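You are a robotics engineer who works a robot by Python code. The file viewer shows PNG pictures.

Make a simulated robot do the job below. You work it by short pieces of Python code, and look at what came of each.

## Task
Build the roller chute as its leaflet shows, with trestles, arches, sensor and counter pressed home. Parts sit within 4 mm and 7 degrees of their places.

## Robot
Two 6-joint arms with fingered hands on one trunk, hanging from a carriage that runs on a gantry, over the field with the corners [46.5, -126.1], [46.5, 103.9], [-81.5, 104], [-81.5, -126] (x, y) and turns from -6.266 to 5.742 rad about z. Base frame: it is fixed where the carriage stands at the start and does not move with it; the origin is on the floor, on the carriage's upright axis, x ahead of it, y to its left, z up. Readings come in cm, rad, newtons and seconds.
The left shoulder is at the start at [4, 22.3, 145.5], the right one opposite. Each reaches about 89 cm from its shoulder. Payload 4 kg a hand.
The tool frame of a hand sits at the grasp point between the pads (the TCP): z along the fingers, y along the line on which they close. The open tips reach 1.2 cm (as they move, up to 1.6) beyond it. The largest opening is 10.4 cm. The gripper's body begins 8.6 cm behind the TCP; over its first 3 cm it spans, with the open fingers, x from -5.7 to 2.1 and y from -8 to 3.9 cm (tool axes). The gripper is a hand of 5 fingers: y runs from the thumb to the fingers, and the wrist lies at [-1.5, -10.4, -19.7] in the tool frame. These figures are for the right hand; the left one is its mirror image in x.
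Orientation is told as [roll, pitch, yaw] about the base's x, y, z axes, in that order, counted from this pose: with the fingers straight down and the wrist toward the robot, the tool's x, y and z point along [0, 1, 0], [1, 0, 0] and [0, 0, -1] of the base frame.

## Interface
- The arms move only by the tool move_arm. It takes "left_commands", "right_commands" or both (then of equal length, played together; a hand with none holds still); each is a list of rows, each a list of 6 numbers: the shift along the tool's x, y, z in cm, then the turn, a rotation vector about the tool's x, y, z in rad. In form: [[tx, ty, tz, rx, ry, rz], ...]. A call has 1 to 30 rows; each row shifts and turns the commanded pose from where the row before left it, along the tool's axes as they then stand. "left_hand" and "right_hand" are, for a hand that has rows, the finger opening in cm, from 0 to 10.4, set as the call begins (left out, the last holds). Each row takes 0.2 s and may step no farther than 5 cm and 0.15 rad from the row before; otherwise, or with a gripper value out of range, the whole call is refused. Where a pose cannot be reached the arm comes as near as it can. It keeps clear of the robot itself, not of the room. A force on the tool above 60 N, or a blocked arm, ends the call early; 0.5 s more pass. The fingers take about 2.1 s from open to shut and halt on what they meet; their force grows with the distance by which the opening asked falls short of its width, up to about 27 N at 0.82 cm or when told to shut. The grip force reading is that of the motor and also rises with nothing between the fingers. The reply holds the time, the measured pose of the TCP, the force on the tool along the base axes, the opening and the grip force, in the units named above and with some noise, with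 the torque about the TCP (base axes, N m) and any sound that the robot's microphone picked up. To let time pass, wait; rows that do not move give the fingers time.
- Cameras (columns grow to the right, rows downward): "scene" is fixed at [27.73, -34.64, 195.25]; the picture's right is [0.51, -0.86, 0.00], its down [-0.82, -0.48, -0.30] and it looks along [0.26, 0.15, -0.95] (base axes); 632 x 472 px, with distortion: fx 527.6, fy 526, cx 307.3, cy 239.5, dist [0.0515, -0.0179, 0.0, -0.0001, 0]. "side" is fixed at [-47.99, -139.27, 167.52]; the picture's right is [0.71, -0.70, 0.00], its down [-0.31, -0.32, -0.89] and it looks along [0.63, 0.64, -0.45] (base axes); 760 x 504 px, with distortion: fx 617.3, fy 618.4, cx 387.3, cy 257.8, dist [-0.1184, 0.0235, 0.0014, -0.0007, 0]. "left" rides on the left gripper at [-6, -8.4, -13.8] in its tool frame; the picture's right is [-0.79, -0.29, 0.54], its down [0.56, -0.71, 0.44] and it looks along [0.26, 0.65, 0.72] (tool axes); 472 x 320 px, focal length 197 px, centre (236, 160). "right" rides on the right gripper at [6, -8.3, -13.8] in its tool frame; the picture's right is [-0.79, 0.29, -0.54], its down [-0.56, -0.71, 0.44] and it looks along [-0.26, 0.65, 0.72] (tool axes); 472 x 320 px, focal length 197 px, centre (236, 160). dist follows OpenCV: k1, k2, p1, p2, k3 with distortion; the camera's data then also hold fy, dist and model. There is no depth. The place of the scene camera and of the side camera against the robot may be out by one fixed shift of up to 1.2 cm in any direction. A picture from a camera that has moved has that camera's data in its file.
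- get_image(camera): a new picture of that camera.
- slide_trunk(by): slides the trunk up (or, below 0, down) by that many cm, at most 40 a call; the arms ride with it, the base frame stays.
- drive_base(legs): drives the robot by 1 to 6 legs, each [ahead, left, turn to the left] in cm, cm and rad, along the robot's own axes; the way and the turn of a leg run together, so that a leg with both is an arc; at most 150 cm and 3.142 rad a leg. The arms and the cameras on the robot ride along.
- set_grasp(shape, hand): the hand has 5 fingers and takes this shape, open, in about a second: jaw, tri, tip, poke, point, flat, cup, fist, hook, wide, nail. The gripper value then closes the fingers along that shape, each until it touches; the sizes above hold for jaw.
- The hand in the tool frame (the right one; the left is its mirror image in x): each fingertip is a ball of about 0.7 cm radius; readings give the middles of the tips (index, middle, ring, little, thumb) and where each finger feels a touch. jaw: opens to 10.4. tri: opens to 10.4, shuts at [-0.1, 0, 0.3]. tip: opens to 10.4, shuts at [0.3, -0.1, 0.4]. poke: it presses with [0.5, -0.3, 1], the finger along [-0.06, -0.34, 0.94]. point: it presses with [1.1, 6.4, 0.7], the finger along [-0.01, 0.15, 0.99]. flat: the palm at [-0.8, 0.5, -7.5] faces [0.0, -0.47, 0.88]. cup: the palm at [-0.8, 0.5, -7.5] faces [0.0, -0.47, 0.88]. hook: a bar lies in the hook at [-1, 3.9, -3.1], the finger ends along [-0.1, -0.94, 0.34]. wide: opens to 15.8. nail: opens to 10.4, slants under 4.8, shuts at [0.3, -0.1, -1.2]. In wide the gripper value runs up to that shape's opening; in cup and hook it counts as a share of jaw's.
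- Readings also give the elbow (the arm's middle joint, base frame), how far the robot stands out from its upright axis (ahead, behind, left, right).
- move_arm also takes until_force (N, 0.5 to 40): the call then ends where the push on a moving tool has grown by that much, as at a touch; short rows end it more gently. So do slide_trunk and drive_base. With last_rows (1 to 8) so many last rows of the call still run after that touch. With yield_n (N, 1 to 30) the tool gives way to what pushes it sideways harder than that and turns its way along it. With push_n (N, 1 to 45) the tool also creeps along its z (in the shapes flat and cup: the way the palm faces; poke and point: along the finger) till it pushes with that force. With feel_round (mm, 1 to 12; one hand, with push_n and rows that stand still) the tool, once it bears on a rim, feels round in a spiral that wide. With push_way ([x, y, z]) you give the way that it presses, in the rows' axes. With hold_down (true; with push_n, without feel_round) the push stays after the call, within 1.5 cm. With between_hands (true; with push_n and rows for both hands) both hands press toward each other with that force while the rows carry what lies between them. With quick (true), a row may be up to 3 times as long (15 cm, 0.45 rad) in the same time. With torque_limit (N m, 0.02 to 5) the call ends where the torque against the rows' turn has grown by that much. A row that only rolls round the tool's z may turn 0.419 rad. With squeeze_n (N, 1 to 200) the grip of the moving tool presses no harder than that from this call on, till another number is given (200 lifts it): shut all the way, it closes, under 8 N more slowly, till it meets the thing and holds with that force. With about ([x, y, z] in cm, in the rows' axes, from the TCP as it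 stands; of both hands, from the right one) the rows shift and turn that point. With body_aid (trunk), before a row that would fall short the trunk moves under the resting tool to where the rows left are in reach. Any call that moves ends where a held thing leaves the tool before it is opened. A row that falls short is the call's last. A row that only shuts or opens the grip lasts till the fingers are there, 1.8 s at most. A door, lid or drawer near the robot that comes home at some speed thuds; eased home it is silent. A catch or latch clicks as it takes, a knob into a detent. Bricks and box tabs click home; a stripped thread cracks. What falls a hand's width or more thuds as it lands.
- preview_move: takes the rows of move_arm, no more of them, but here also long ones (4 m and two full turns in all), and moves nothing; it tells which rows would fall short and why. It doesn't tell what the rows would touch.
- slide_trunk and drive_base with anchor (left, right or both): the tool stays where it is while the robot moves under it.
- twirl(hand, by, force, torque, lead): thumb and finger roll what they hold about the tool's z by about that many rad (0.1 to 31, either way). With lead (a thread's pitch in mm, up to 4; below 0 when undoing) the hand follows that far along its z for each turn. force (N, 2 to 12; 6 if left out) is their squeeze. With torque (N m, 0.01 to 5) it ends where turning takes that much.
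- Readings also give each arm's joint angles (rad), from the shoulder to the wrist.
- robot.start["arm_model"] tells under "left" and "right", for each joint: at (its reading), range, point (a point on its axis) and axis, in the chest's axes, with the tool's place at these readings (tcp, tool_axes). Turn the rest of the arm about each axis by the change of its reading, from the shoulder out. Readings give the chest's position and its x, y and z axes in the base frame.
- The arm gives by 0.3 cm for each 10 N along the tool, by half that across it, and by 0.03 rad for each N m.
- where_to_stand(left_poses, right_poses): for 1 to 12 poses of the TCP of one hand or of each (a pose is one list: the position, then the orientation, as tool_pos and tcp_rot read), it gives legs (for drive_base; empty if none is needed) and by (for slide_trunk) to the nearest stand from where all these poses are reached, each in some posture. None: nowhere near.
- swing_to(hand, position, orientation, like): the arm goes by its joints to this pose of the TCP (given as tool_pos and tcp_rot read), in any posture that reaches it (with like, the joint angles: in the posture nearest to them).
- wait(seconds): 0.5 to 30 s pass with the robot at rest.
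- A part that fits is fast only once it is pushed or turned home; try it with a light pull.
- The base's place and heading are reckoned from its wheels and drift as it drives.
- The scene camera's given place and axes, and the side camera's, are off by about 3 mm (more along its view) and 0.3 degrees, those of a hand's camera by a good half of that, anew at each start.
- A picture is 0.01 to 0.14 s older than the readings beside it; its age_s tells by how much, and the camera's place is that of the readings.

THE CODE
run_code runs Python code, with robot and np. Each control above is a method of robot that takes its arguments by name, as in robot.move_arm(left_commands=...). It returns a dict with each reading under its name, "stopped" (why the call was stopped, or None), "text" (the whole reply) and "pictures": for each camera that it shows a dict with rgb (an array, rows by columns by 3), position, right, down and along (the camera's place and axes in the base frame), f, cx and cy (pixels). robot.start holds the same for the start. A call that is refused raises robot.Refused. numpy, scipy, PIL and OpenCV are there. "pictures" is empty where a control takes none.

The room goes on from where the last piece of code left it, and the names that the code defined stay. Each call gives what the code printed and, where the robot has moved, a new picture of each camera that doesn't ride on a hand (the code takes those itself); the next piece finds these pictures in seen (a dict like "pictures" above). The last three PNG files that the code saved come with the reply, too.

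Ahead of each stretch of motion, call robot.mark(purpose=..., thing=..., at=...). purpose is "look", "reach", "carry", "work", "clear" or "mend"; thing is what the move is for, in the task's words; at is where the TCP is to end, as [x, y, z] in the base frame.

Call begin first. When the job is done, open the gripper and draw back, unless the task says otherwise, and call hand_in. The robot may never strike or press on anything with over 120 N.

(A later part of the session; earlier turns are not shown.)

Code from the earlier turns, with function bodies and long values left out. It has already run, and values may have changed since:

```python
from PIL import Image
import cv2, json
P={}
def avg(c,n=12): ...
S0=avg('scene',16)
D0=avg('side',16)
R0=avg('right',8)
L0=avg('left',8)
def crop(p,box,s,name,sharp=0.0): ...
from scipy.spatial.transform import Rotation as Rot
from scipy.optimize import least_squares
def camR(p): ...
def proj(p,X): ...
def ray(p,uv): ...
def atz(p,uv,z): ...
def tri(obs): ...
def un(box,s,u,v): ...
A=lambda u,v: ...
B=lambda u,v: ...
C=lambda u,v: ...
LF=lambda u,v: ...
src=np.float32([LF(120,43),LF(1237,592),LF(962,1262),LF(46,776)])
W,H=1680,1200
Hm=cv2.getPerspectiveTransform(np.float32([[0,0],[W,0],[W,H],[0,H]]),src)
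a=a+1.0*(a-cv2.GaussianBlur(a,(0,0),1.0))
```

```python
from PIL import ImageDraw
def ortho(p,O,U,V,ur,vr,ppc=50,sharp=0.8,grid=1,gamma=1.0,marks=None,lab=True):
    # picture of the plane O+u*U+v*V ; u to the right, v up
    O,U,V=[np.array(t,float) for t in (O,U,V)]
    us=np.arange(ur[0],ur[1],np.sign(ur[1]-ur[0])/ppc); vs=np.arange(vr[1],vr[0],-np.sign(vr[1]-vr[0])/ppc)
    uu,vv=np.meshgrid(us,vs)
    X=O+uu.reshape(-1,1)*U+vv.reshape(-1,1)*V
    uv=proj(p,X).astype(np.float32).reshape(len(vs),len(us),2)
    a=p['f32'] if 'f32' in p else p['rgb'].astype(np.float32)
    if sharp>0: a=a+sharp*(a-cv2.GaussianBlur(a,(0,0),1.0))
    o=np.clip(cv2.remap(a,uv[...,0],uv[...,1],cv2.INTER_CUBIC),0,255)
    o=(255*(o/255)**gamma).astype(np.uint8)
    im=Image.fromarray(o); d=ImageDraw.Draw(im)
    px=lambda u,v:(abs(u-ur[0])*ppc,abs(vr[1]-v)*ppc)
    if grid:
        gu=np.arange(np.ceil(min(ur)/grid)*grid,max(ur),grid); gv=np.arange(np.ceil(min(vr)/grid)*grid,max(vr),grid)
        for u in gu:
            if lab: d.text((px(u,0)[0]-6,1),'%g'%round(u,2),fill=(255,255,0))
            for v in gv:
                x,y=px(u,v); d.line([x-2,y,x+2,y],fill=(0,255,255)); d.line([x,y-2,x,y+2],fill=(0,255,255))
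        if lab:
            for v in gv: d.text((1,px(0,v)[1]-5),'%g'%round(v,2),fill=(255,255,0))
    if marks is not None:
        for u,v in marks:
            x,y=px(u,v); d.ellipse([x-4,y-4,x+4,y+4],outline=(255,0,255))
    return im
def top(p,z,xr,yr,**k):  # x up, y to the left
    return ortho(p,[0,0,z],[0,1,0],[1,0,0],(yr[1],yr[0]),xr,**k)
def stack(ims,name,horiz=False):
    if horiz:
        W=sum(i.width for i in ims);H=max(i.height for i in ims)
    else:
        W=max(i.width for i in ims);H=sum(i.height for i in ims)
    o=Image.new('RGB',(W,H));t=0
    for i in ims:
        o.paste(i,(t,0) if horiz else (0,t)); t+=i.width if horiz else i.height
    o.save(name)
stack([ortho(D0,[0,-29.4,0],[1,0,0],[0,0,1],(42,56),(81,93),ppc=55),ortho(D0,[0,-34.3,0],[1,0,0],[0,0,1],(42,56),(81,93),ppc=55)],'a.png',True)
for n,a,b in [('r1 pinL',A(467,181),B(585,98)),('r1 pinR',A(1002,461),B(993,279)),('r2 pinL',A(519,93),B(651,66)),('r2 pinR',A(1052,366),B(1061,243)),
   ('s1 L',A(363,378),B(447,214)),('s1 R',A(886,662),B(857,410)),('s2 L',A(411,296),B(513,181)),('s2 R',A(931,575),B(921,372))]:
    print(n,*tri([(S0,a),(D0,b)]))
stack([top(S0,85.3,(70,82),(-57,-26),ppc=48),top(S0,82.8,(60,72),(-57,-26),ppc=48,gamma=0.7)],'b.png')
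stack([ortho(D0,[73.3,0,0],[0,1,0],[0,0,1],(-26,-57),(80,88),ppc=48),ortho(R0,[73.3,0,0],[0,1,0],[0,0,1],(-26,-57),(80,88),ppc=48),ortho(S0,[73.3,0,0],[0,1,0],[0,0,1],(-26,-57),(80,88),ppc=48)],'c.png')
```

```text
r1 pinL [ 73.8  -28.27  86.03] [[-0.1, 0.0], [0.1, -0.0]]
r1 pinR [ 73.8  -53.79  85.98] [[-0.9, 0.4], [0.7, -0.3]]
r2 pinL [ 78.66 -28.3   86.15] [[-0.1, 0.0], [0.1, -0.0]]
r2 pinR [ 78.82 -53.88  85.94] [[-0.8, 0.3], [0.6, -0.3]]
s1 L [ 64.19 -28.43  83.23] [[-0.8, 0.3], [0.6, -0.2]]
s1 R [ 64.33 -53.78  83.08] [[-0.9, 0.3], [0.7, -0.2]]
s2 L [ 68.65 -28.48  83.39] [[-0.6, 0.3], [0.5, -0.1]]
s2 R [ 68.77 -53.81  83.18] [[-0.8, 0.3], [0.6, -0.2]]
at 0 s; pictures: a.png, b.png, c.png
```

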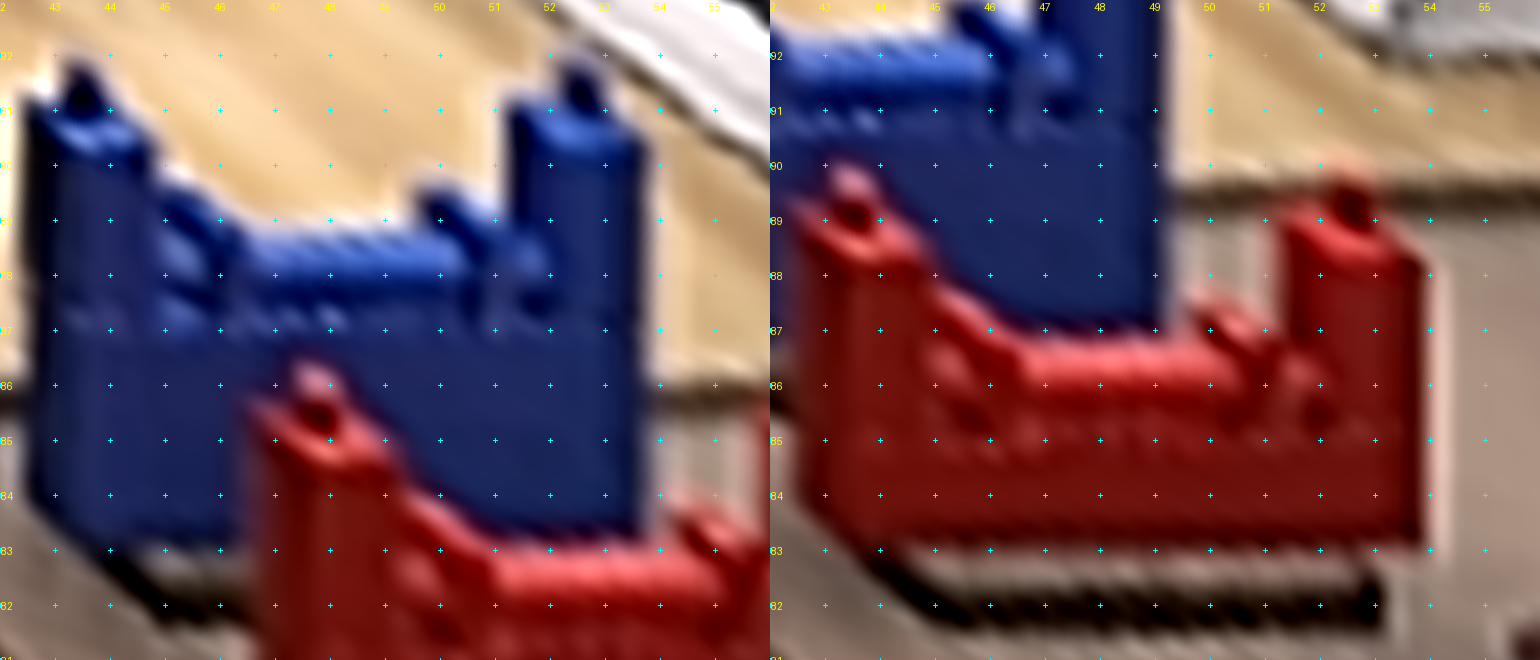

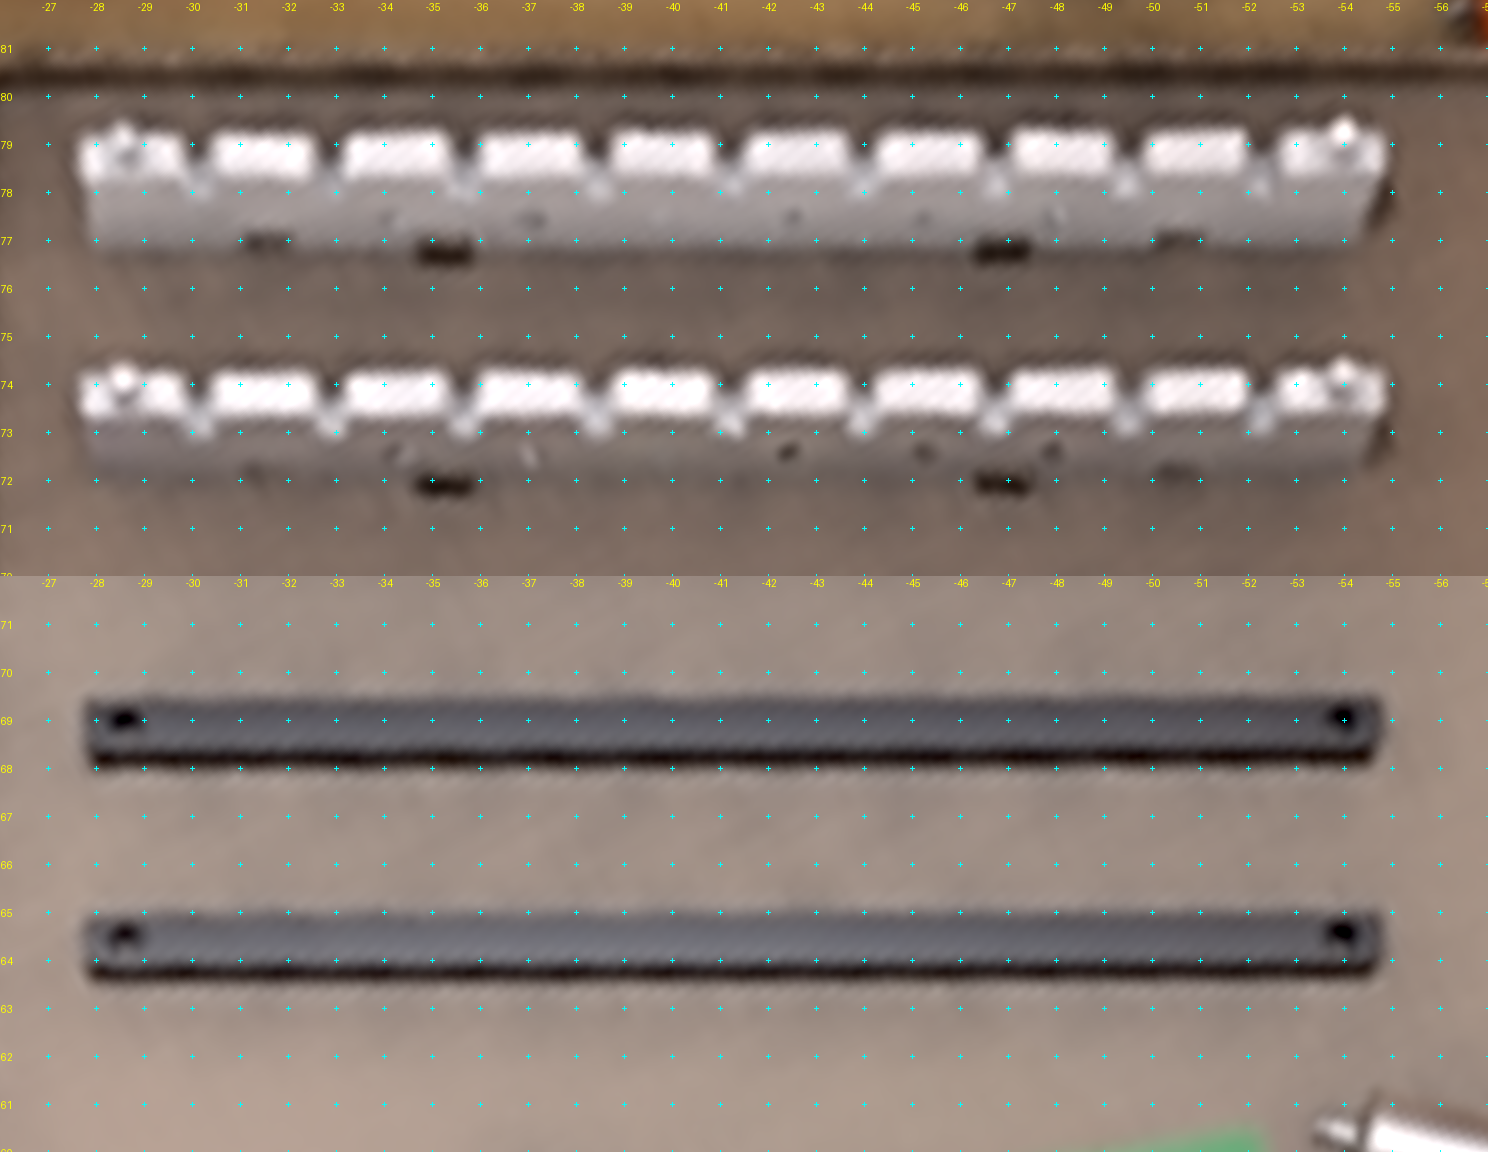

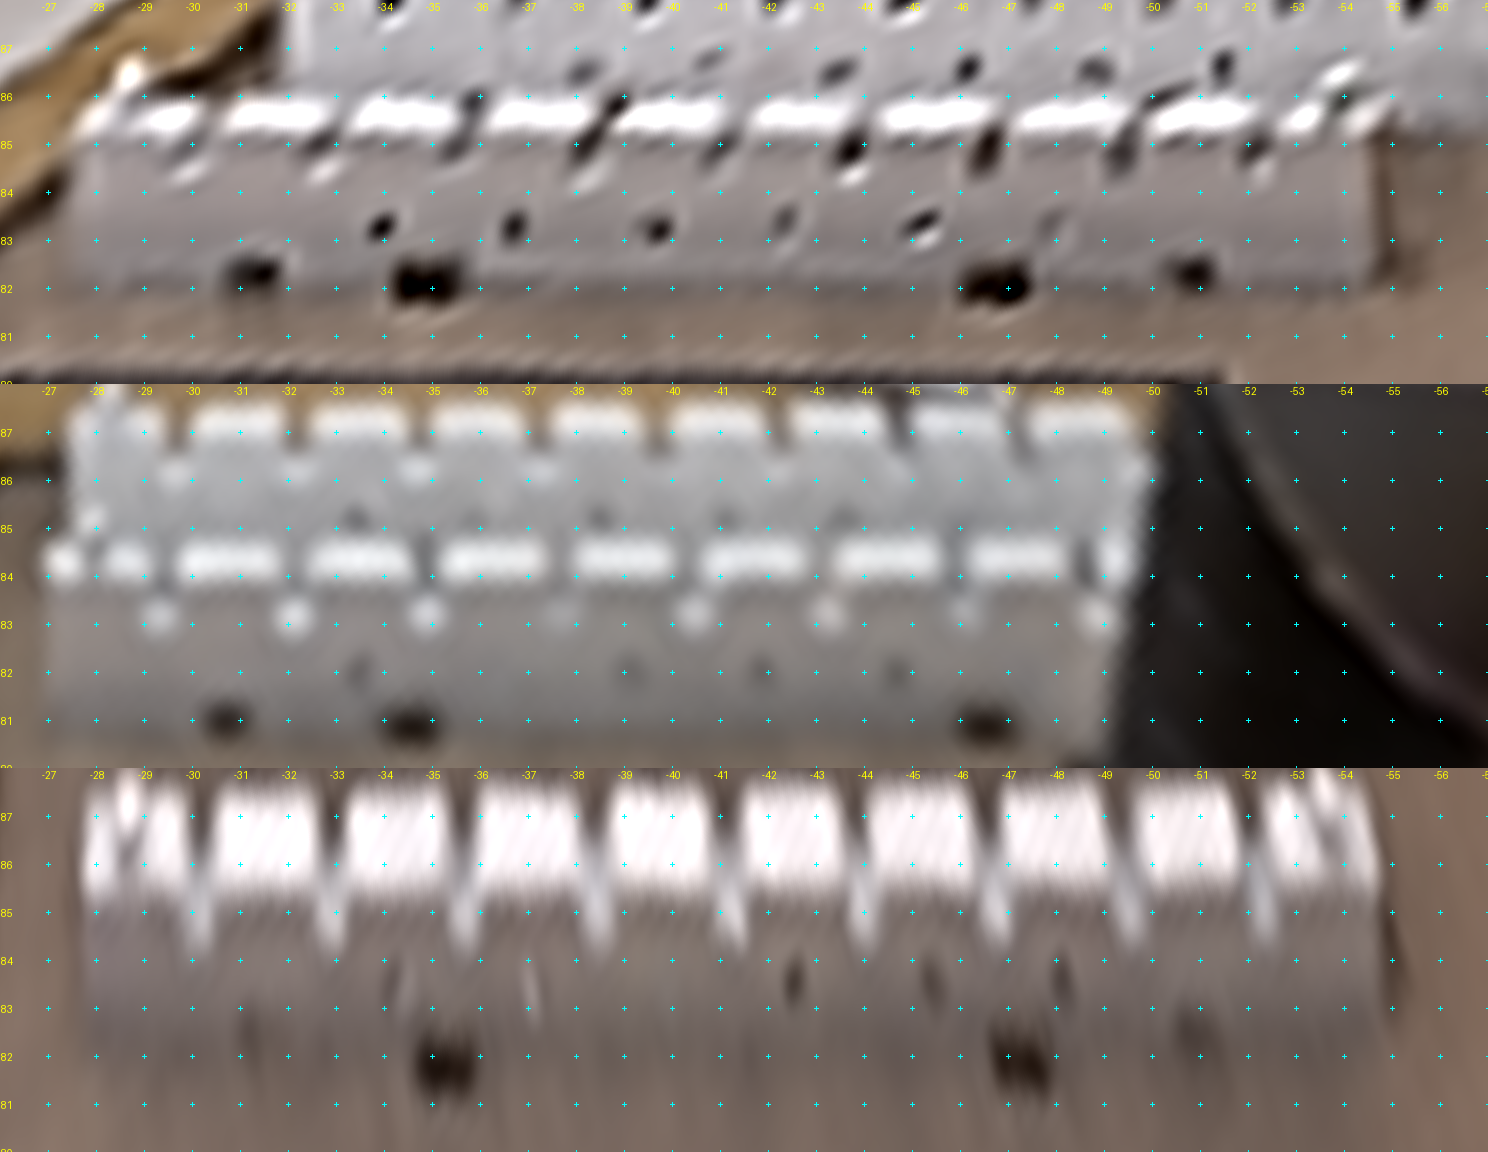

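```python
stack([top(S0,82.7,(40,88),(-73,-24),ppc=28,grid=2)],'a.png')
R00=np.array([[0,1,0],[1,0,0],[0,0,-1.]]).T   # columns: tool axes
def rpy2R(r): return Rot.from_euler('xyz',r).as_matrix()@R00
def R2rpy(R): return Rot.from_matrix(R@R00.T).as_euler('xyz')
AM=robot.start['arm_model']
JI=[0,1,3,4,5,6]
def fk(q,side='right',pts=False):
    m=AM[side]; R=np.eye(3); t=np.zeros(3); J=[]
    for k,i in enumerate(JI):
        a=np.array(m['axis'][i]); a=a/np.linalg.norm(a); p=np.array(m['point'][i])
        J.append((R@p+t,R@a))
        r=Rot.from_rotvec(a*(q[k]-m['at'][i])).as_matrix()
        t=t+R@(p-r@p); R=R@r
    P=R@np.array(m['tcp'])+t; Rt=R@np.array(m['tool_axes']).T
    return (P,Rt,J) if pts else (P,Rt)
def ik(P,Rt,q0,side='right',n=40):
    q=np.array(q0,float); rg=np.array(AM[side]['range'])[JI]
    for it in range(n):
        p,R,J=fk(q,side,True)
        e=np.r_[P-p,20*Rot.from_matrix(Rt@R.T).as_rotvec()]
        if np.linalg.norm(e)<1e-3: break
        Jm=np.array([np.r_[np.cross(a,p-o),20*a] for o,a in J]).T
        dq=np.linalg.solve(Jm.T@Jm+0.5*np.eye(6),Jm.T@e)
        dq*=min(1,0.4/np.abs(dq).max()); q=np.clip(q+dq,rg[:,0],rg[:,1])
    return q,np.linalg.norm(e)
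q0=np.array(AM['right']['at'])[JI]
print(fk(q0)[0], rpy2R([0,0,np.pi/2]))
def follow(path,chest,q,hd=0,step=4):
    # path: list of (pos,yaw) ; returns joint vectors at way points
    Rh=Rot.from_euler('z',-hd).as_matrix(); out=[]; p0,Rp=fk(q); worst=0; mw=9
    for pos,rpy in path:
        p1=Rh@(np.array(pos)-chest); R1=Rh@rpy2R(rpy); rv=Rot.from_matrix(R1@Rp.T).as_rotvec()
        n=int(max(np.linalg.norm(p1-p0)/step,np.linalg.norm(rv)/0.15,1))+1; w=0; mw=9
        for s in np.linspace(0,1,n+1)[1:]:
            q,e=ik(p0+(p1-p0)*s,Rot.from_rotvec(rv*s).as_matrix()@Rp,q); w=max(w,e); mw=min(mw,abs(q[4]))
        out.append((q.copy(),w,mw,Rh.T@fk(q,'right',True)[2][2][0]+chest)); p0,Rp=p1,R1
    return out
h=np.pi/2
path=[([48.7,-28.7,86],[0,0,h]),([55,-8,86],[0,0,h]),([56,11,84],[0,0,h]),([78.7,-41,84],[0,0,0]),([59,2,89],[0,0,0]),([84,-46,82],[0,0,.4]),([55,2,90],[0,0,h]),([45,-67,82],[0,0,0]),([56,12,90],[0,0,h]),([72,-67,82],[0,0,0]),([55,-8,98],[0,0,h]),([83,-59,82],[0,0,0]),([56,18,85],[0,0,0])]
for chest in ([20,0,130],[20,-10,130],[25,-5,135]):
    print(chest)
    for (q,w,mw,el),pp in zip(follow(path,np.array(chest,float),q0),path): print(pp[0],round(pp[1][2],1),q,round(w,2),round(mw,2),el)
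```

```text
[ 31.89 -38.7  -42.74] [[-1.  0.  0.]
 [ 0.  1.  0.]
 [ 0.  0. -1.]]
[20, 0, 130]
[48.7, -28.7, 86] 1.6 [-1.15  2.06  2.1   0.2   0.2   0.4 ] 3.33 0.01 [ 40.14 -52.6  133.87]
[55, -8, 86] 1.6 [-1.15  2.57  2.31  2.16  0.96 -0.58] 24.25 0.31 [ 51.6  -41.04 138.97]
[56, 11, 84] 1.6 [-1.15  2.57  2.51  2.68  2.01 -0.63] 62.98 1.11 [ 51.6  -41.04 138.97]
[78.7, -41, 84] 0 [-1.15  2.57  1.52  2.68  0.43  0.1 ] 59.57 0.43 [ 51.6  -41.04 138.97]
[59, 2, 89] 0 [-1.15  2.57  2.51  2.86  2.01  1.2 ] 57.51 0.5 [ 51.6  -41.04 138.97]
[84, -46, 82] 0.4 [-1.15  2.56  1.25  1.57  0.49  0.68] 53.54 0.46 [ 51.49 -41.23 138.92]
[55, 2, 90] 1.6 [-1.15  2.57  2.51  2.43  1.44 -0.48] 38.9 0.5 [ 51.6  -41.04 138.97]
[45, -67, 82] 0 [-1.04  1.66  1.1   2.86 -0.56 -1.67] 33.54 0.14 [ 28.07 -56.59 128.88]
[56, 12, 90] 1.6 [-1.15  2.57  2.51  2.76  2.01 -0.61] 63.38 0.14 [ 51.6  -41.04 138.97]
[72, -67, 82] 0 [-1.15  2.11  1.23  1.38  0.44  0.79] 60.11 0.41 [ 41.33 -51.86 134.4 ]
[55, -8, 98] 1.6 [-0.93  2.57  2.46  1.96  0.85 -0.32] 27.54 0.23 [ 48.95 -41.04 144.83]
[83, -59, 82] 0 [-1.15  2.39  1.19  1.63  0.38  0.82] 34.93 0.38 [ 48.11 -45.9  137.42]
[56, 18, 85] 0 [-1.15  2.57  2.47  2.86  2.01  1.93] 80.75 0.34 [ 51.6  -41.04 138.97]
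[20, -10, 130]
[48.7, -28.7, 86] 1.6 [-0.22  0.15  2.33  0.86 -1.92 -1.15] 0.0 0.74 [ 19.62 -37.42  96.12]
[55, -8, 86] 1.6 [ 0.01 -0.4   1.98 -0.17 -1.98 -1.63] 20.36 1.98 [ 27.47 -18.85  98.37]
[56, 11, 84] 1.6 [-0.11 -0.4   1.62 -2.04 -1.41 -1.52] 71.44 1.12 [ 23.55 -18.85  98.18]
[78.7, -41, 84] 0 [ 0.32  0.1   1.52  0.1  -1.19 -0.01] 70.85 1.19 [ 37.7  -35.77  98.48]
[59, 2, 89] 0 [-0.54 -0.4   1.77 -2.2  -0.34 -0.13] 51.17 0.34 [ 10.38 -18.85 101.24]
[84, -46, 82] 0.4 [ 0.58  0.26  1.07  0.56 -1.11 -0.59] 52.03 0.34 [ 44.78 -41.11 103.85]
[55, 2, 90] 1.6 [-1.13 -0.4   2.46 -2.68  0.94 -0.33] 40.86 0.94 [ -3.37 -18.85 113.76]
[45, -67, 82] 0 [-0.91  1.5   1.6  -1.69 -0.2   3.  ] 29.49 0.14 [ 23.83 -66.62 126.04]
[56, 12, 90] 1.6 [-1.15  2.57  2.21 -0.7  -1.24  3.  ] 52.38 0.0 [ 51.6  -51.04 138.97]
[72, -67, 82] 0 [-1.15  2.51  1.14 -2.12 -0.1   3.  ] 47.83 0.1 [ 50.52 -52.74 138.49]
[55, -8, 98] 1.6 [-0.97  2.57  2.14 -1.23 -0.81  3.  ] 30.41 0.2 [ 49.48 -51.04 143.9 ]
[83, -59, 82] 0 [-1.15  2.55  1.06 -0.96 -0.11  3.  ] 44.65 0.06 [ 51.24 -51.63 138.81]
[56, 18, 85] 0 [-1.15  2.57  2.48  0.16 -1.04  3.  ] 54.62 0.07 [ 51.6  -51.04 138.97]
[25, -5, 135]
[48.7, -28.7, 86] 1.6 [-0.45  0.45  2.28  1.02 -1.56 -1.22] 0.0 0.64 [ 18.19 -42.26 105.79]
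[55, -8, 86] 1.6 [-0.18 -0.4   2.03  0.04 -1.89 -1.66] 10.77 1.73 [ 26.45 -13.85 103.28]
[56, 11, 84] 1.6 [-0.34 -0.4   1.69 -2.17 -1.16 -1.62] 69.82 1.16 [ 21.29 -13.85 104.12]
[78.7, -41, 84] 0 [ 0.16  0.24  1.55  0.24 -1.06 -0.01] 45.02 1.06 [ 37.29 -35.37 102.45]
[59, 2, 89] 0 [-0.67 -0.4   1.83 -2.18 -0.2  -0.02] 46.51 0.2 [ 11.65 -13.85 108.32]
[84, -46, 82] 0.4 [ 0.45  0.37  1.08  0.72 -1.03 -0.68] 50.19 0.56 [ 45.74 -39.59 107.39]
[55, 2, 90] 1.6 [-0.06 -0.4   2.11 -1.93 -1.34 -1.99] 68.93 1.1 [ 30.23 -13.85 103.2 ]
[45, -67, 82] 0 [-0.89  1.33  1.75  1.67  0.18 -0.36] 20.4 0.01 [ 24.65 -60.75 127.55]
[56, 12, 90] 1.6 [-1.15  2.57  2.51  2.73  2.01 -0.39] 69.43 0.5 [ 56.6  -46.04 143.97]
[72, -67, 82] 0 [-1.15  2.14  1.46  1.89  0.46  0.27] 64.99 0.46 [ 47.24 -56.24 139.81]
[55, -8, 98] 1.6 [-1.15  2.57  2.51  2.39  1.23 -0.62] 30.38 0.45 [ 56.6  -46.04 143.97]
[83, -59, 82] 0 [-1.15  2.48  1.35  2.19  0.44  0.33] 32.41 0.44 [ 54.99 -48.51 143.26]
[56, 18, 85] 0 [-1.15  2.57  2.45  2.86  2.01  2.11] 89.53 0.47 [ 56.6  -46.04 143.97]
at 0 s; pictures: a.png
```

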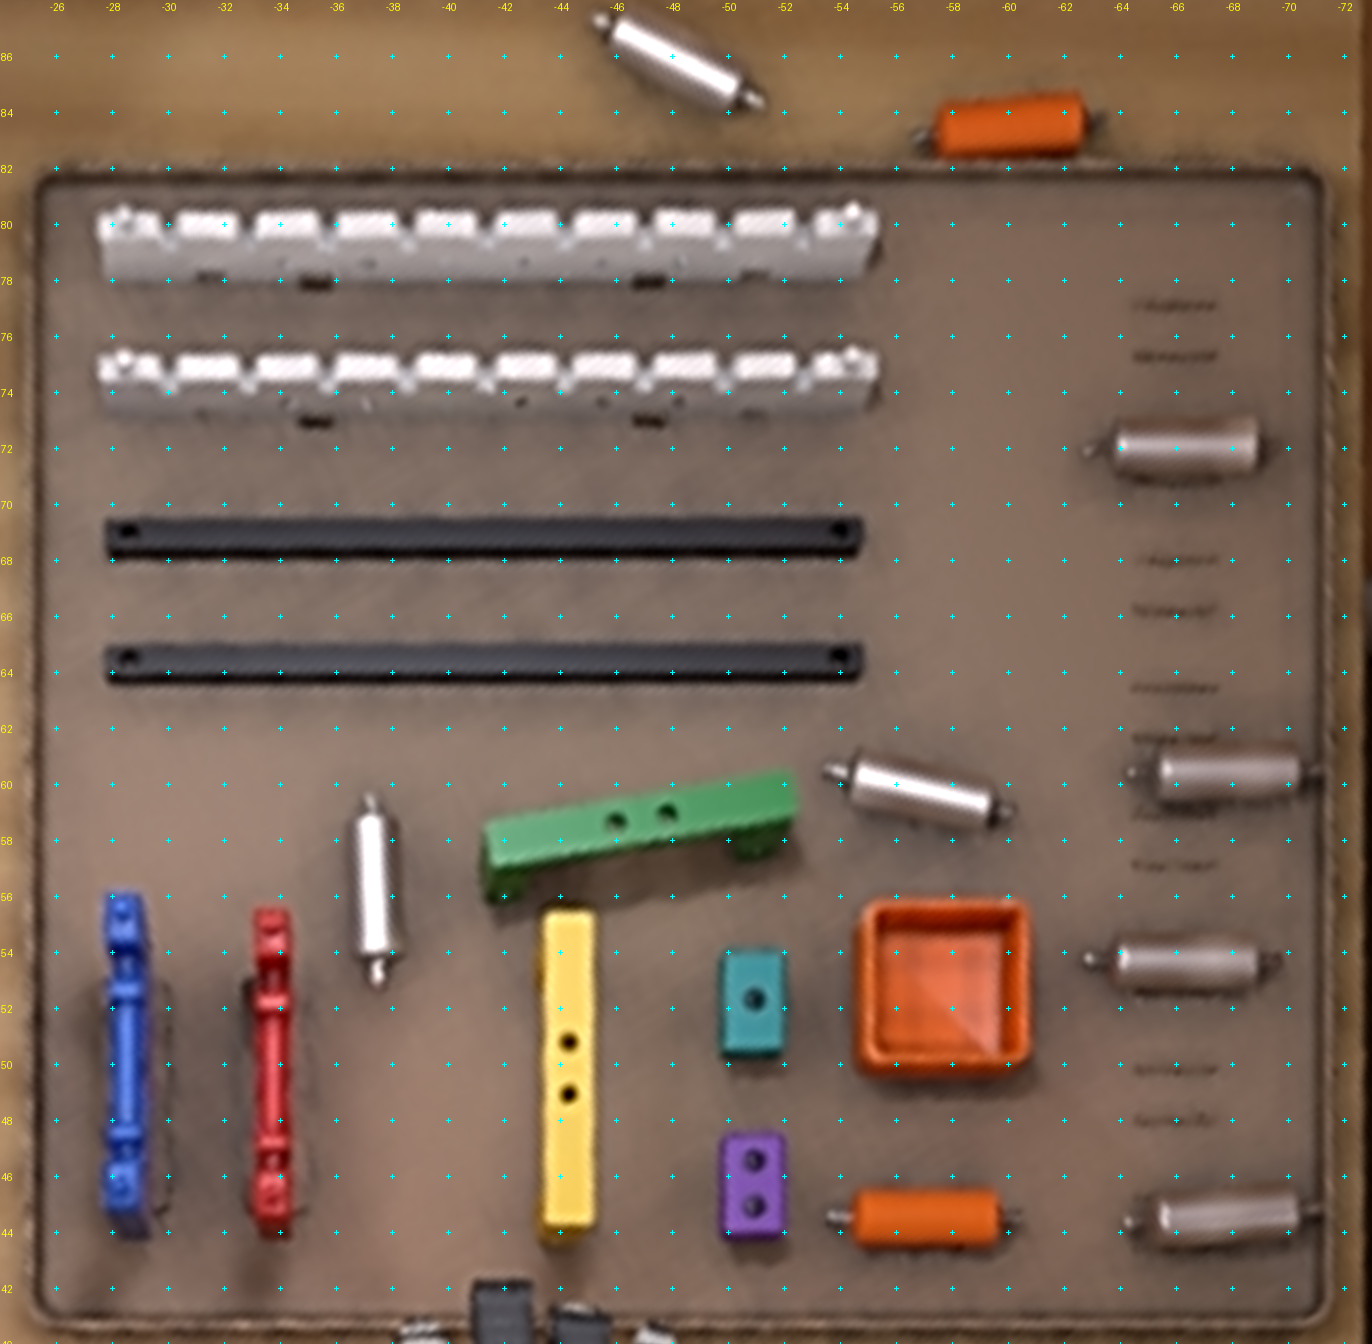

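```python
import time
def rodr(a,th):
    K=np.array([[0,-a[2],a[1]],[a[2],0,-a[0]],[-a[1],a[0],0]])
    return np.eye(3)+np.sin(th)[:,None,None]*K+(1-np.cos(th))[:,None,None]*(K@K)
def fkb(Q,side='right'):
    m=AM[side]; N=len(Q); R=np.tile(np.eye(3),(N,1,1)); t=np.zeros((N,3)); O=[];Ax=[]
    for k,i in enumerate(JI):
        a=np.array(m['axis'][i]); a=a/np.linalg.norm(a); p=np.array(m['point'][i])
        O.append(R@p+t); Ax.append(R@a)
        r=rodr(a,Q[:,k]-m['at'][i]); t=t+np.einsum('nij,nj->ni',R,p-r@p); R=R@r
    return R@np.array(m['tcp'])+t, R@np.array(m['tool_axes']).T, np.stack(O,1), np.stack(Ax,1)
RG=np.array(AM['right']['range'])[JI]
def ikb(P,Rt,Q,n=30,side='right'):
    Q=Q.copy()
    for it in range(n):
        p,R,O,Ax=fkb(Q,side)
        e=np.c_[P-p,20*Rot.from_matrix(Rt@R.transpose(0,2,1)).as_rotvec()]
        J=np.concatenate([np.cross(Ax,p[:,None]-O),20*Ax],2)
        dq=np.linalg.solve(J@J.transpose(0,2,1)+2*np.eye(6),(J@e[:,:,None]))[:,:,0]
        dq*=np.minimum(1,0.3/(np.abs(dq).max(1)+1e-9))[:,None]; Q=np.clip(Q+dq,RG[:,0],RG[:,1])
    return Q,np.linalg.norm(e,axis=1)
poses=[([48.7,-28.5,85],h),([48.7,-33.5,84],h),([55,-8,85],h-.06),([56,12,83.5],h-.06),([56,12,94],h-.06),([55,-8,99],h-.06),([78.7,-41,84],0),([59,2,89],-.06),([53,2,89],-.06),([85.5,-48,81.5],-.55),([56,14,88],h-.06),
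 ([44.5,-67.5,82],0),([44.5,-67.5,92],0),([72,-66,82],0),([83.3,-60,81.5],0),([44.5,-57,82],0),([45.4,-50.6,83],h),([52,-57,83],h),([56.5,19.5,84],h-.06),([56,-37,82],h)]
cands=[(x,y,hd,z) for x in range(0,31,5) for y in range(-30,21,5) for hd in (-0.2,0,0.2,0.4,0.6,0.8) for z in (130,135,140,145)]
cands=np.array(cands,float); t0=time.time()
def evalst(cands,poses):
    marg=[];QQ=[]
    Rh=Rot.from_euler('z',-cands[:,2:3]).as_matrix()
    for pos,yaw in poses:
        P=np.einsum('nij,nj->ni',Rh,np.array(pos)-cands[:,[0,1,3]]); Rt=Rh@rpy2R([0,0,yaw] if np.isscalar(yaw) else yaw)
        Q0=np.tile([0.0,0.3,1.4,0.3+0.3*(yaw if np.isscalar(yaw) else yaw[2]),-1.1,-0.7*(yaw if np.isscalar(yaw) else yaw[2])],(len(cands),1))
        Q,e=ikb(P,Rt,Q0,25)
        m=np.minimum(Q-RG[:,0],RG[:,1]-Q); m[:,2]=np.minimum(m[:,2],Q[:,2]-0.35); m=np.minimum(m.min(1),np.abs(Q[:,4])-0.1)
        marg.append(np.where(e<0.2,m,-e/20)); QQ.append(Q)
    return np.array(marg).T,np.array(QQ)
M,QQ=evalst(cands,poses); print(time.time()-t0)
o=np.argsort(-M.min(1))
for i in o[:15]: print(cands[i],round(M[i].min(),2),M[i])
```

```text
6.6831841468811035
[ 20.    5.    0.4 145. ] -0.49 [ 0.28  0.3   0.59  0.12 -0.01  0.15  0.36 -0.14 -0.4  -0.13  0.02 -0.21  0.08 -0.49 -0.42  0.22  0.44 -0.31 -0.08  0.65]
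[  0.  -10.    0.4 135. ] -0.49 [ 0.67  0.75  0.45  0.11  0.06  0.15  0.2  -0.1  -0.48 -0.41  0.06 -0.08 -0.42 -0.25 -0.49 -0.11  0.64  0.5  -0.02  0.64]
[  0.  -15.    0.4 140. ] -0.51 [ 0.65  0.73  0.35 -0.08  0.03  0.28 -0.06 -0.13 -0.49 -0.5  -0.01 -0.09 -0.3  -0.2  -0.51  0.22  0.81  0.52 -0.31  0.66]
[ 30.   10.    0.4 145. ] -0.51 [ 0.01  0.06  0.39  0.07 -0.24  0.01  0.12 -0.25 -0.44  0.23 -0.15 -0.42 -0.16 -0.41 -0.51 -0.01 -0.02 -0.42 -0.33  0.37]
[ 25.   10.    0.2 145. ] -0.56 [ 0.42  0.47  0.59  0.02 -0.39  0.14  0.47 -0.35 -0.54 -0.17 -0.29 -0.4  -0.04 -0.56 -0.56  0.24  0.03 -0.37 -0.48  0.78]
[ 20.    5.    0.6 145. ] -0.56 [ 0.03  0.07  0.49  0.28  0.21  0.05  0.1   0.08 -0.13 -0.07  0.2  -0.3  -0.03 -0.56 -0.52  0.17  0.08 -0.37  0.12  0.36]
[ 10.    0.    0.4 145. ] -0.58 [ 0.66  0.65  0.62  0.17  0.1   0.42  0.2   0.03 -0.21 -0.41  0.11 -0.07 -0.13 -0.4  -0.58  0.06  0.53 -0.27  0.07  0.74]
[ 10.    0.    0.6 145. ] -0.58 [ 0.31  0.32  0.73  0.34  0.32  0.3   0.31  0.19  0.06 -0.33  0.29 -0.16 -0.38 -0.58 -0.52  0.12  0.37 -0.34  0.22  0.69]
[ 25.    5.    0.4 145. ] -0.58 [ 0.14  0.16  0.51  0.03 -0.34  0.05  0.28 -0.36 -0.58  0.18 -0.23 -0.22  0.03 -0.29 -0.41  0.15  0.4  -0.22 -0.37  0.47]
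[ 15.    5.    0.4 145. ] -0.59 [ 0.44  0.46  0.71  0.2   0.11  0.27  0.4   0.04 -0.18 -0.31  0.12 -0.24  0.21 -0.59 -0.59  0.32  0.25 -0.38  0.06  0.75]
[ 25.   10.    0.6 145. ] -0.6 [-0.21  0.    0.27  0.31  0.24 -0.6  -0.06  0.1  -0.08 -0.04  0.22 -0.5  -0.23 -0.5  -0.58 -0.11 -0.2  -0.48  0.12  0.31]
[  0.  -20.    0.4 145. ] -0.62 [ 0.65  0.72  0.27 -0.37 -0.09  0.23 -0.18 -0.04 -0.43 -0.62 -0.3   0.07 -0.17 -0.23 -0.55  0.3   0.87  0.42 -0.62  0.66]
[ 30.   15.    0.2 140. ] -0.64 [-0.07  0.08  0.35  0.02 -0.38 -0.12  0.41 -0.36 -0.53  0.18 -0.32 -0.42 -0.18 -0.64 -0.48  0.13  0.01 -0.41 -0.59  0.55]
[ 20.   10.    0.2 140. ] -0.65 [ 0.43  0.47  0.53  0.03 -0.31  0.13  0.59 -0.39 -0.65 -0.17 -0.25 -0.2   0.2  -0.56 -0.55  0.3   0.46 -0.33 -0.47  0.72]
[  0.  -20.    0.4 140. ] -0.65 [ 0.59  0.66  0.26 -0.21 -0.03  0.21 -0.04 -0.27 -0.65 -0.47 -0.18  0.03 -0.4  -0.11 -0.42  0.38  0.83  0.7  -0.53  0.65]
at 0 s; pictures: none, as the robot has not moved
```

```python
zs=(110,116,122,128,134,140,146)
base=[(x,y,hd) for x in range(0,31,5) for y in range(-20,11,5) for hd in (0.2,0.35,0.5,0.65,0.8)]
cands=np.array([b+(z,) for b in base for z in zs],float)
t0=time.time(); M,QQ=evalst(cands,poses); print(time.time()-t0)
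M3=M.reshape(len(base),len(zs),-1); Mb=M3.max(1); Zb=np.array(zs)[M3.argmax(1)]
o=np.argsort(-Mb.min(1))
for i in o[:10]: print(base[i],round(Mb[i].min(),2),Mb[i],'\n    ',Zb[i])
```

```text
6.894322395324707
(10, 0, 0.65) -0.1 [ 0.27  0.29  0.75  0.39  0.38  0.3   0.29  0.24  0.11  0.61  0.34 -0.01 -0.04 -0.1   0.15  0.16  0.19 -0.    0.27  0.66] 
     [146 146 146 146 146 146 140 146 146 128 146 140 146 128 110 146 146 134 146 146]
(5, 0, 0.65) -0.1 [ 0.43  0.45  0.88  0.48  0.48  0.44  0.41  0.34  0.22  0.77  0.43 -0.04  0.12 -0.02 -0.1   0.24  0.29  0.09  0.34  0.61] 
     [146 146 146 134 140 146 134 146 146 110 134 140 146 116 110 146 140 128 146 140]
(15, 5, 0.65) -0.1 [ 0.12  0.17  0.55  0.41  0.41 -0.09  0.16  0.25  0.11  0.42  0.36 -0.03 -0.1  -0.02 -0.03  0.18  0.18 -0.02  0.26  0.54] 
     [146 146 146 146 146 146 146 146 146 134 146 134 146 116 116 146 140 128 146 146]
(10, 5, 0.65) -0.13 [ 0.25  0.31  0.68  0.53  0.53  0.01  0.26  0.36  0.23  0.55  0.46 -0.05 -0.13 -0.07 -0.1   0.    0.13 -0.01  0.35  0.41] 
     [146 146 146 134 146 146 140 146 146 122 140 134 146 110 110 146 140 122 146 140]
(10, 5, 0.5) -0.15 [ 0.48  0.52  0.82  0.35  0.33  0.38  0.49  0.22  0.11  0.68  0.3   0.02 -0.03  0.04 -0.15  0.27  0.38 -0.02  0.22  0.71] 
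     [146 146 146 146 146 146 134 146 146 116 146 134 146 110 110 146 140 128 146 140]
(5, 0, 0.8) -0.15 [ 0.22  0.26  0.63  0.65  0.68  0.05  0.21  0.49  0.35  0.47  0.62 -0.15 -0.02 -0.13 -0.12  0.23  0.15 -0.04  0.5   0.32] 
     [146 146 146 140 146 146 140 140 146 122 140 140 146 116 110 146 140 128 128 146]
(20, 10, 0.35) -0.16 [ 0.37  0.43  0.66  0.21  0.12  0.21  0.43  0.05 -0.13  0.82  0.12 -0.1  -0.16  0.08 -0.01  0.13  0.36 -0.02  0.04  0.62] 
     [146 146 146 146 146 146 140 146 146 116 146 134 146 110 110 140 140 128 146 146]
(15, 5, 0.5) -0.17 [ 0.31  0.35  0.69  0.28  0.23  0.25  0.35  0.13  0.01  0.72  0.22  0.12 -0.13 -0.17  0.31  0.32  0.32  0.11  0.14  0.68] 
     [146 146 146 146 146 146 140 146 146 122 146 134 146 116 110 146 140 128 146 146]
(15, 10, 0.35) -0.18 [ 0.55  0.62  0.78  0.27  0.21  0.33  0.59  0.13  0.03  0.78  0.2   0.11 -0.02 -0.05 -0.18  0.25  0.37  0.06  0.12  0.77] 
     [146 146 146 146 146 146 128 146 146 110 146 128 140 110 110 140 134 122 146 140]
(5, 0, 0.5) -0.18 [ 0.69  0.7   0.75  0.32  0.29  0.53  0.75  0.2   0.1   0.53  0.27 -0.07  0.17  0.3  -0.18  0.18  0.57  0.32  0.22  0.8 ] 
     [146 146 146 146 146 146 122 146 146 110 146 134 146 110 110 146 140 128 146 140]
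at 0 s; pictures: none, as the robot has not moved
```

```python
def view(p,box,s,sharp=0.8,gamma=1.0,tick=10,pts=None,lines=None):
    a=p['f32'] if 'f32' in p else p['rgb'].astype(np.float32)
    if sharp>0: a=a+sharp*(a-cv2.GaussianBlur(a,(0,0),1.0))
    a=np.clip(cv2.resize(a[box[1]:box[3],box[0]:box[2]],None,fx=s,fy=s,interpolation=cv2.INTER_CUBIC),0,255)
    im=Image.fromarray((255*(a/255)**gamma).astype(np.uint8)); d=ImageDraw.Draw(im)
    f=lambda u,v:((u-box[0]+.5)*s-.5,(v-box[1]+.5)*s-.5)
    if tick:
        for u in range(-(-box[0]//tick)*tick,box[2],tick):
            x,_=f(u,0); d.line([x,0,x,5],fill=(0,255,255)); d.text((x-8,6),str(u),fill=(0,255,255))
        for v in range(-(-box[1]//tick)*tick,box[3],tick):
            _,y=f(0,v); d.line([0,y,5,y],fill=(0,255,255)); d.text((7,y-5),str(v),fill=(0,255,255))
    if pts is not None:
        for u,v in pts:
            x,y=f(u,v); d.ellipse([x-2,y-2,x+2,y+2],outline=(0,255,0))
    if lines is not None:
        for L in lines:
            col=(0,255,0)
            if isinstance(L,tuple): L,col=L
            d.line([f(*q) for q in proj(p,L)],fill=col)
    return im
def blob(p,uv,r=3.0,sign=-1,ch=None):
    # fit a gaussian spot on a sloping ground
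    a=p['f32'] if 'f32' in p else p['rgb'].astype(np.float32)
    g=a.mean(2) if ch is None else a@np.array(ch,np.float32)
    uv=np.array(uv,float)
    for it in range(2):
        R=int(np.ceil(r))+1; u0,v0=int(round(uv[0])),int(round(uv[1]))
        vv,uu=np.mgrid[v0-R:v0+R+1,u0-R:u0+R+1]; m=(np.hypot(uu-uv[0],vv-uv[1])<=r)&(uu>=0)&(vv>=0)&(uu<g.shape[1])&(vv<g.shape[0]); uu=uu[m];vv=vv[m]; z=g[vv,uu]
        def res(x):
            du=uu-x[0];dv=vv-x[1]
            return np.r_[x[2]+x[3]*np.exp(-.5*((du*x[4]+dv*x[6])**2+(dv*x[5])**2))-z,3*(x[4]-x[5]),3*x[6]]
        s=least_squares(res,[uv[0],uv[1],np.median(z),sign*(z.max()-z.min()),2.5/r,2.5/r,0]); uv=s.x[:2]
    return uv
view(L0,(320,0,472,240),5).save('a.png')
stack([view(S0,(0,0,110,110),7),view(D0,(200,110,280,175),9)],'b.png',True)
stack([view(R0,(0,0,220,120),6)],'c.png',True)
for s in ('left','right'):
    R=rpy2R(robot.start[s+'_tcp_rot']); T=np.array(robot.start[s+'_tool_pos'])+np.array(robot.start[s+'_fingertips'])@R.T
    print(s,T,proj(S0,T),proj(D0,T))
```

```text
left [[ 64.98  41.31 102.44]
 [ 65.06  43.41 102.45]
 [ 65.04  45.53 102.88]
 [ 64.66  47.88 104.63]
 [ 53.25  42.36 102.61]] [[79.7  45.36]
 [71.57 40.51]
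 [62.17 34.62]
 [47.63 24.99]
 [38.61 85.28]] [[255.76 159.17]
 [252.63 157.84]
 [249.18 155.45]
 [244.22 149.62]
 [225.12 165.58]]
right [[ 37.7  -37.56 102.48]
 [ 37.71 -39.59 102.42]
 [ 37.76 -41.76 102.87]
 [ 37.46 -44.14 104.62]
 [ 25.93 -38.6  102.61]] [[351.47 360.16]
 [361.89 366.32]
 [373.57 372.58]
 [386.66 381.19]
 [322.46 426.56]] [[344.19 253.55]
 [349.85 256.43]
 [356.1  257.59]
 [361.83 254.46]
 [307.92 270.57]]
at 0 s; pictures: a.png, b.png, c.png
```

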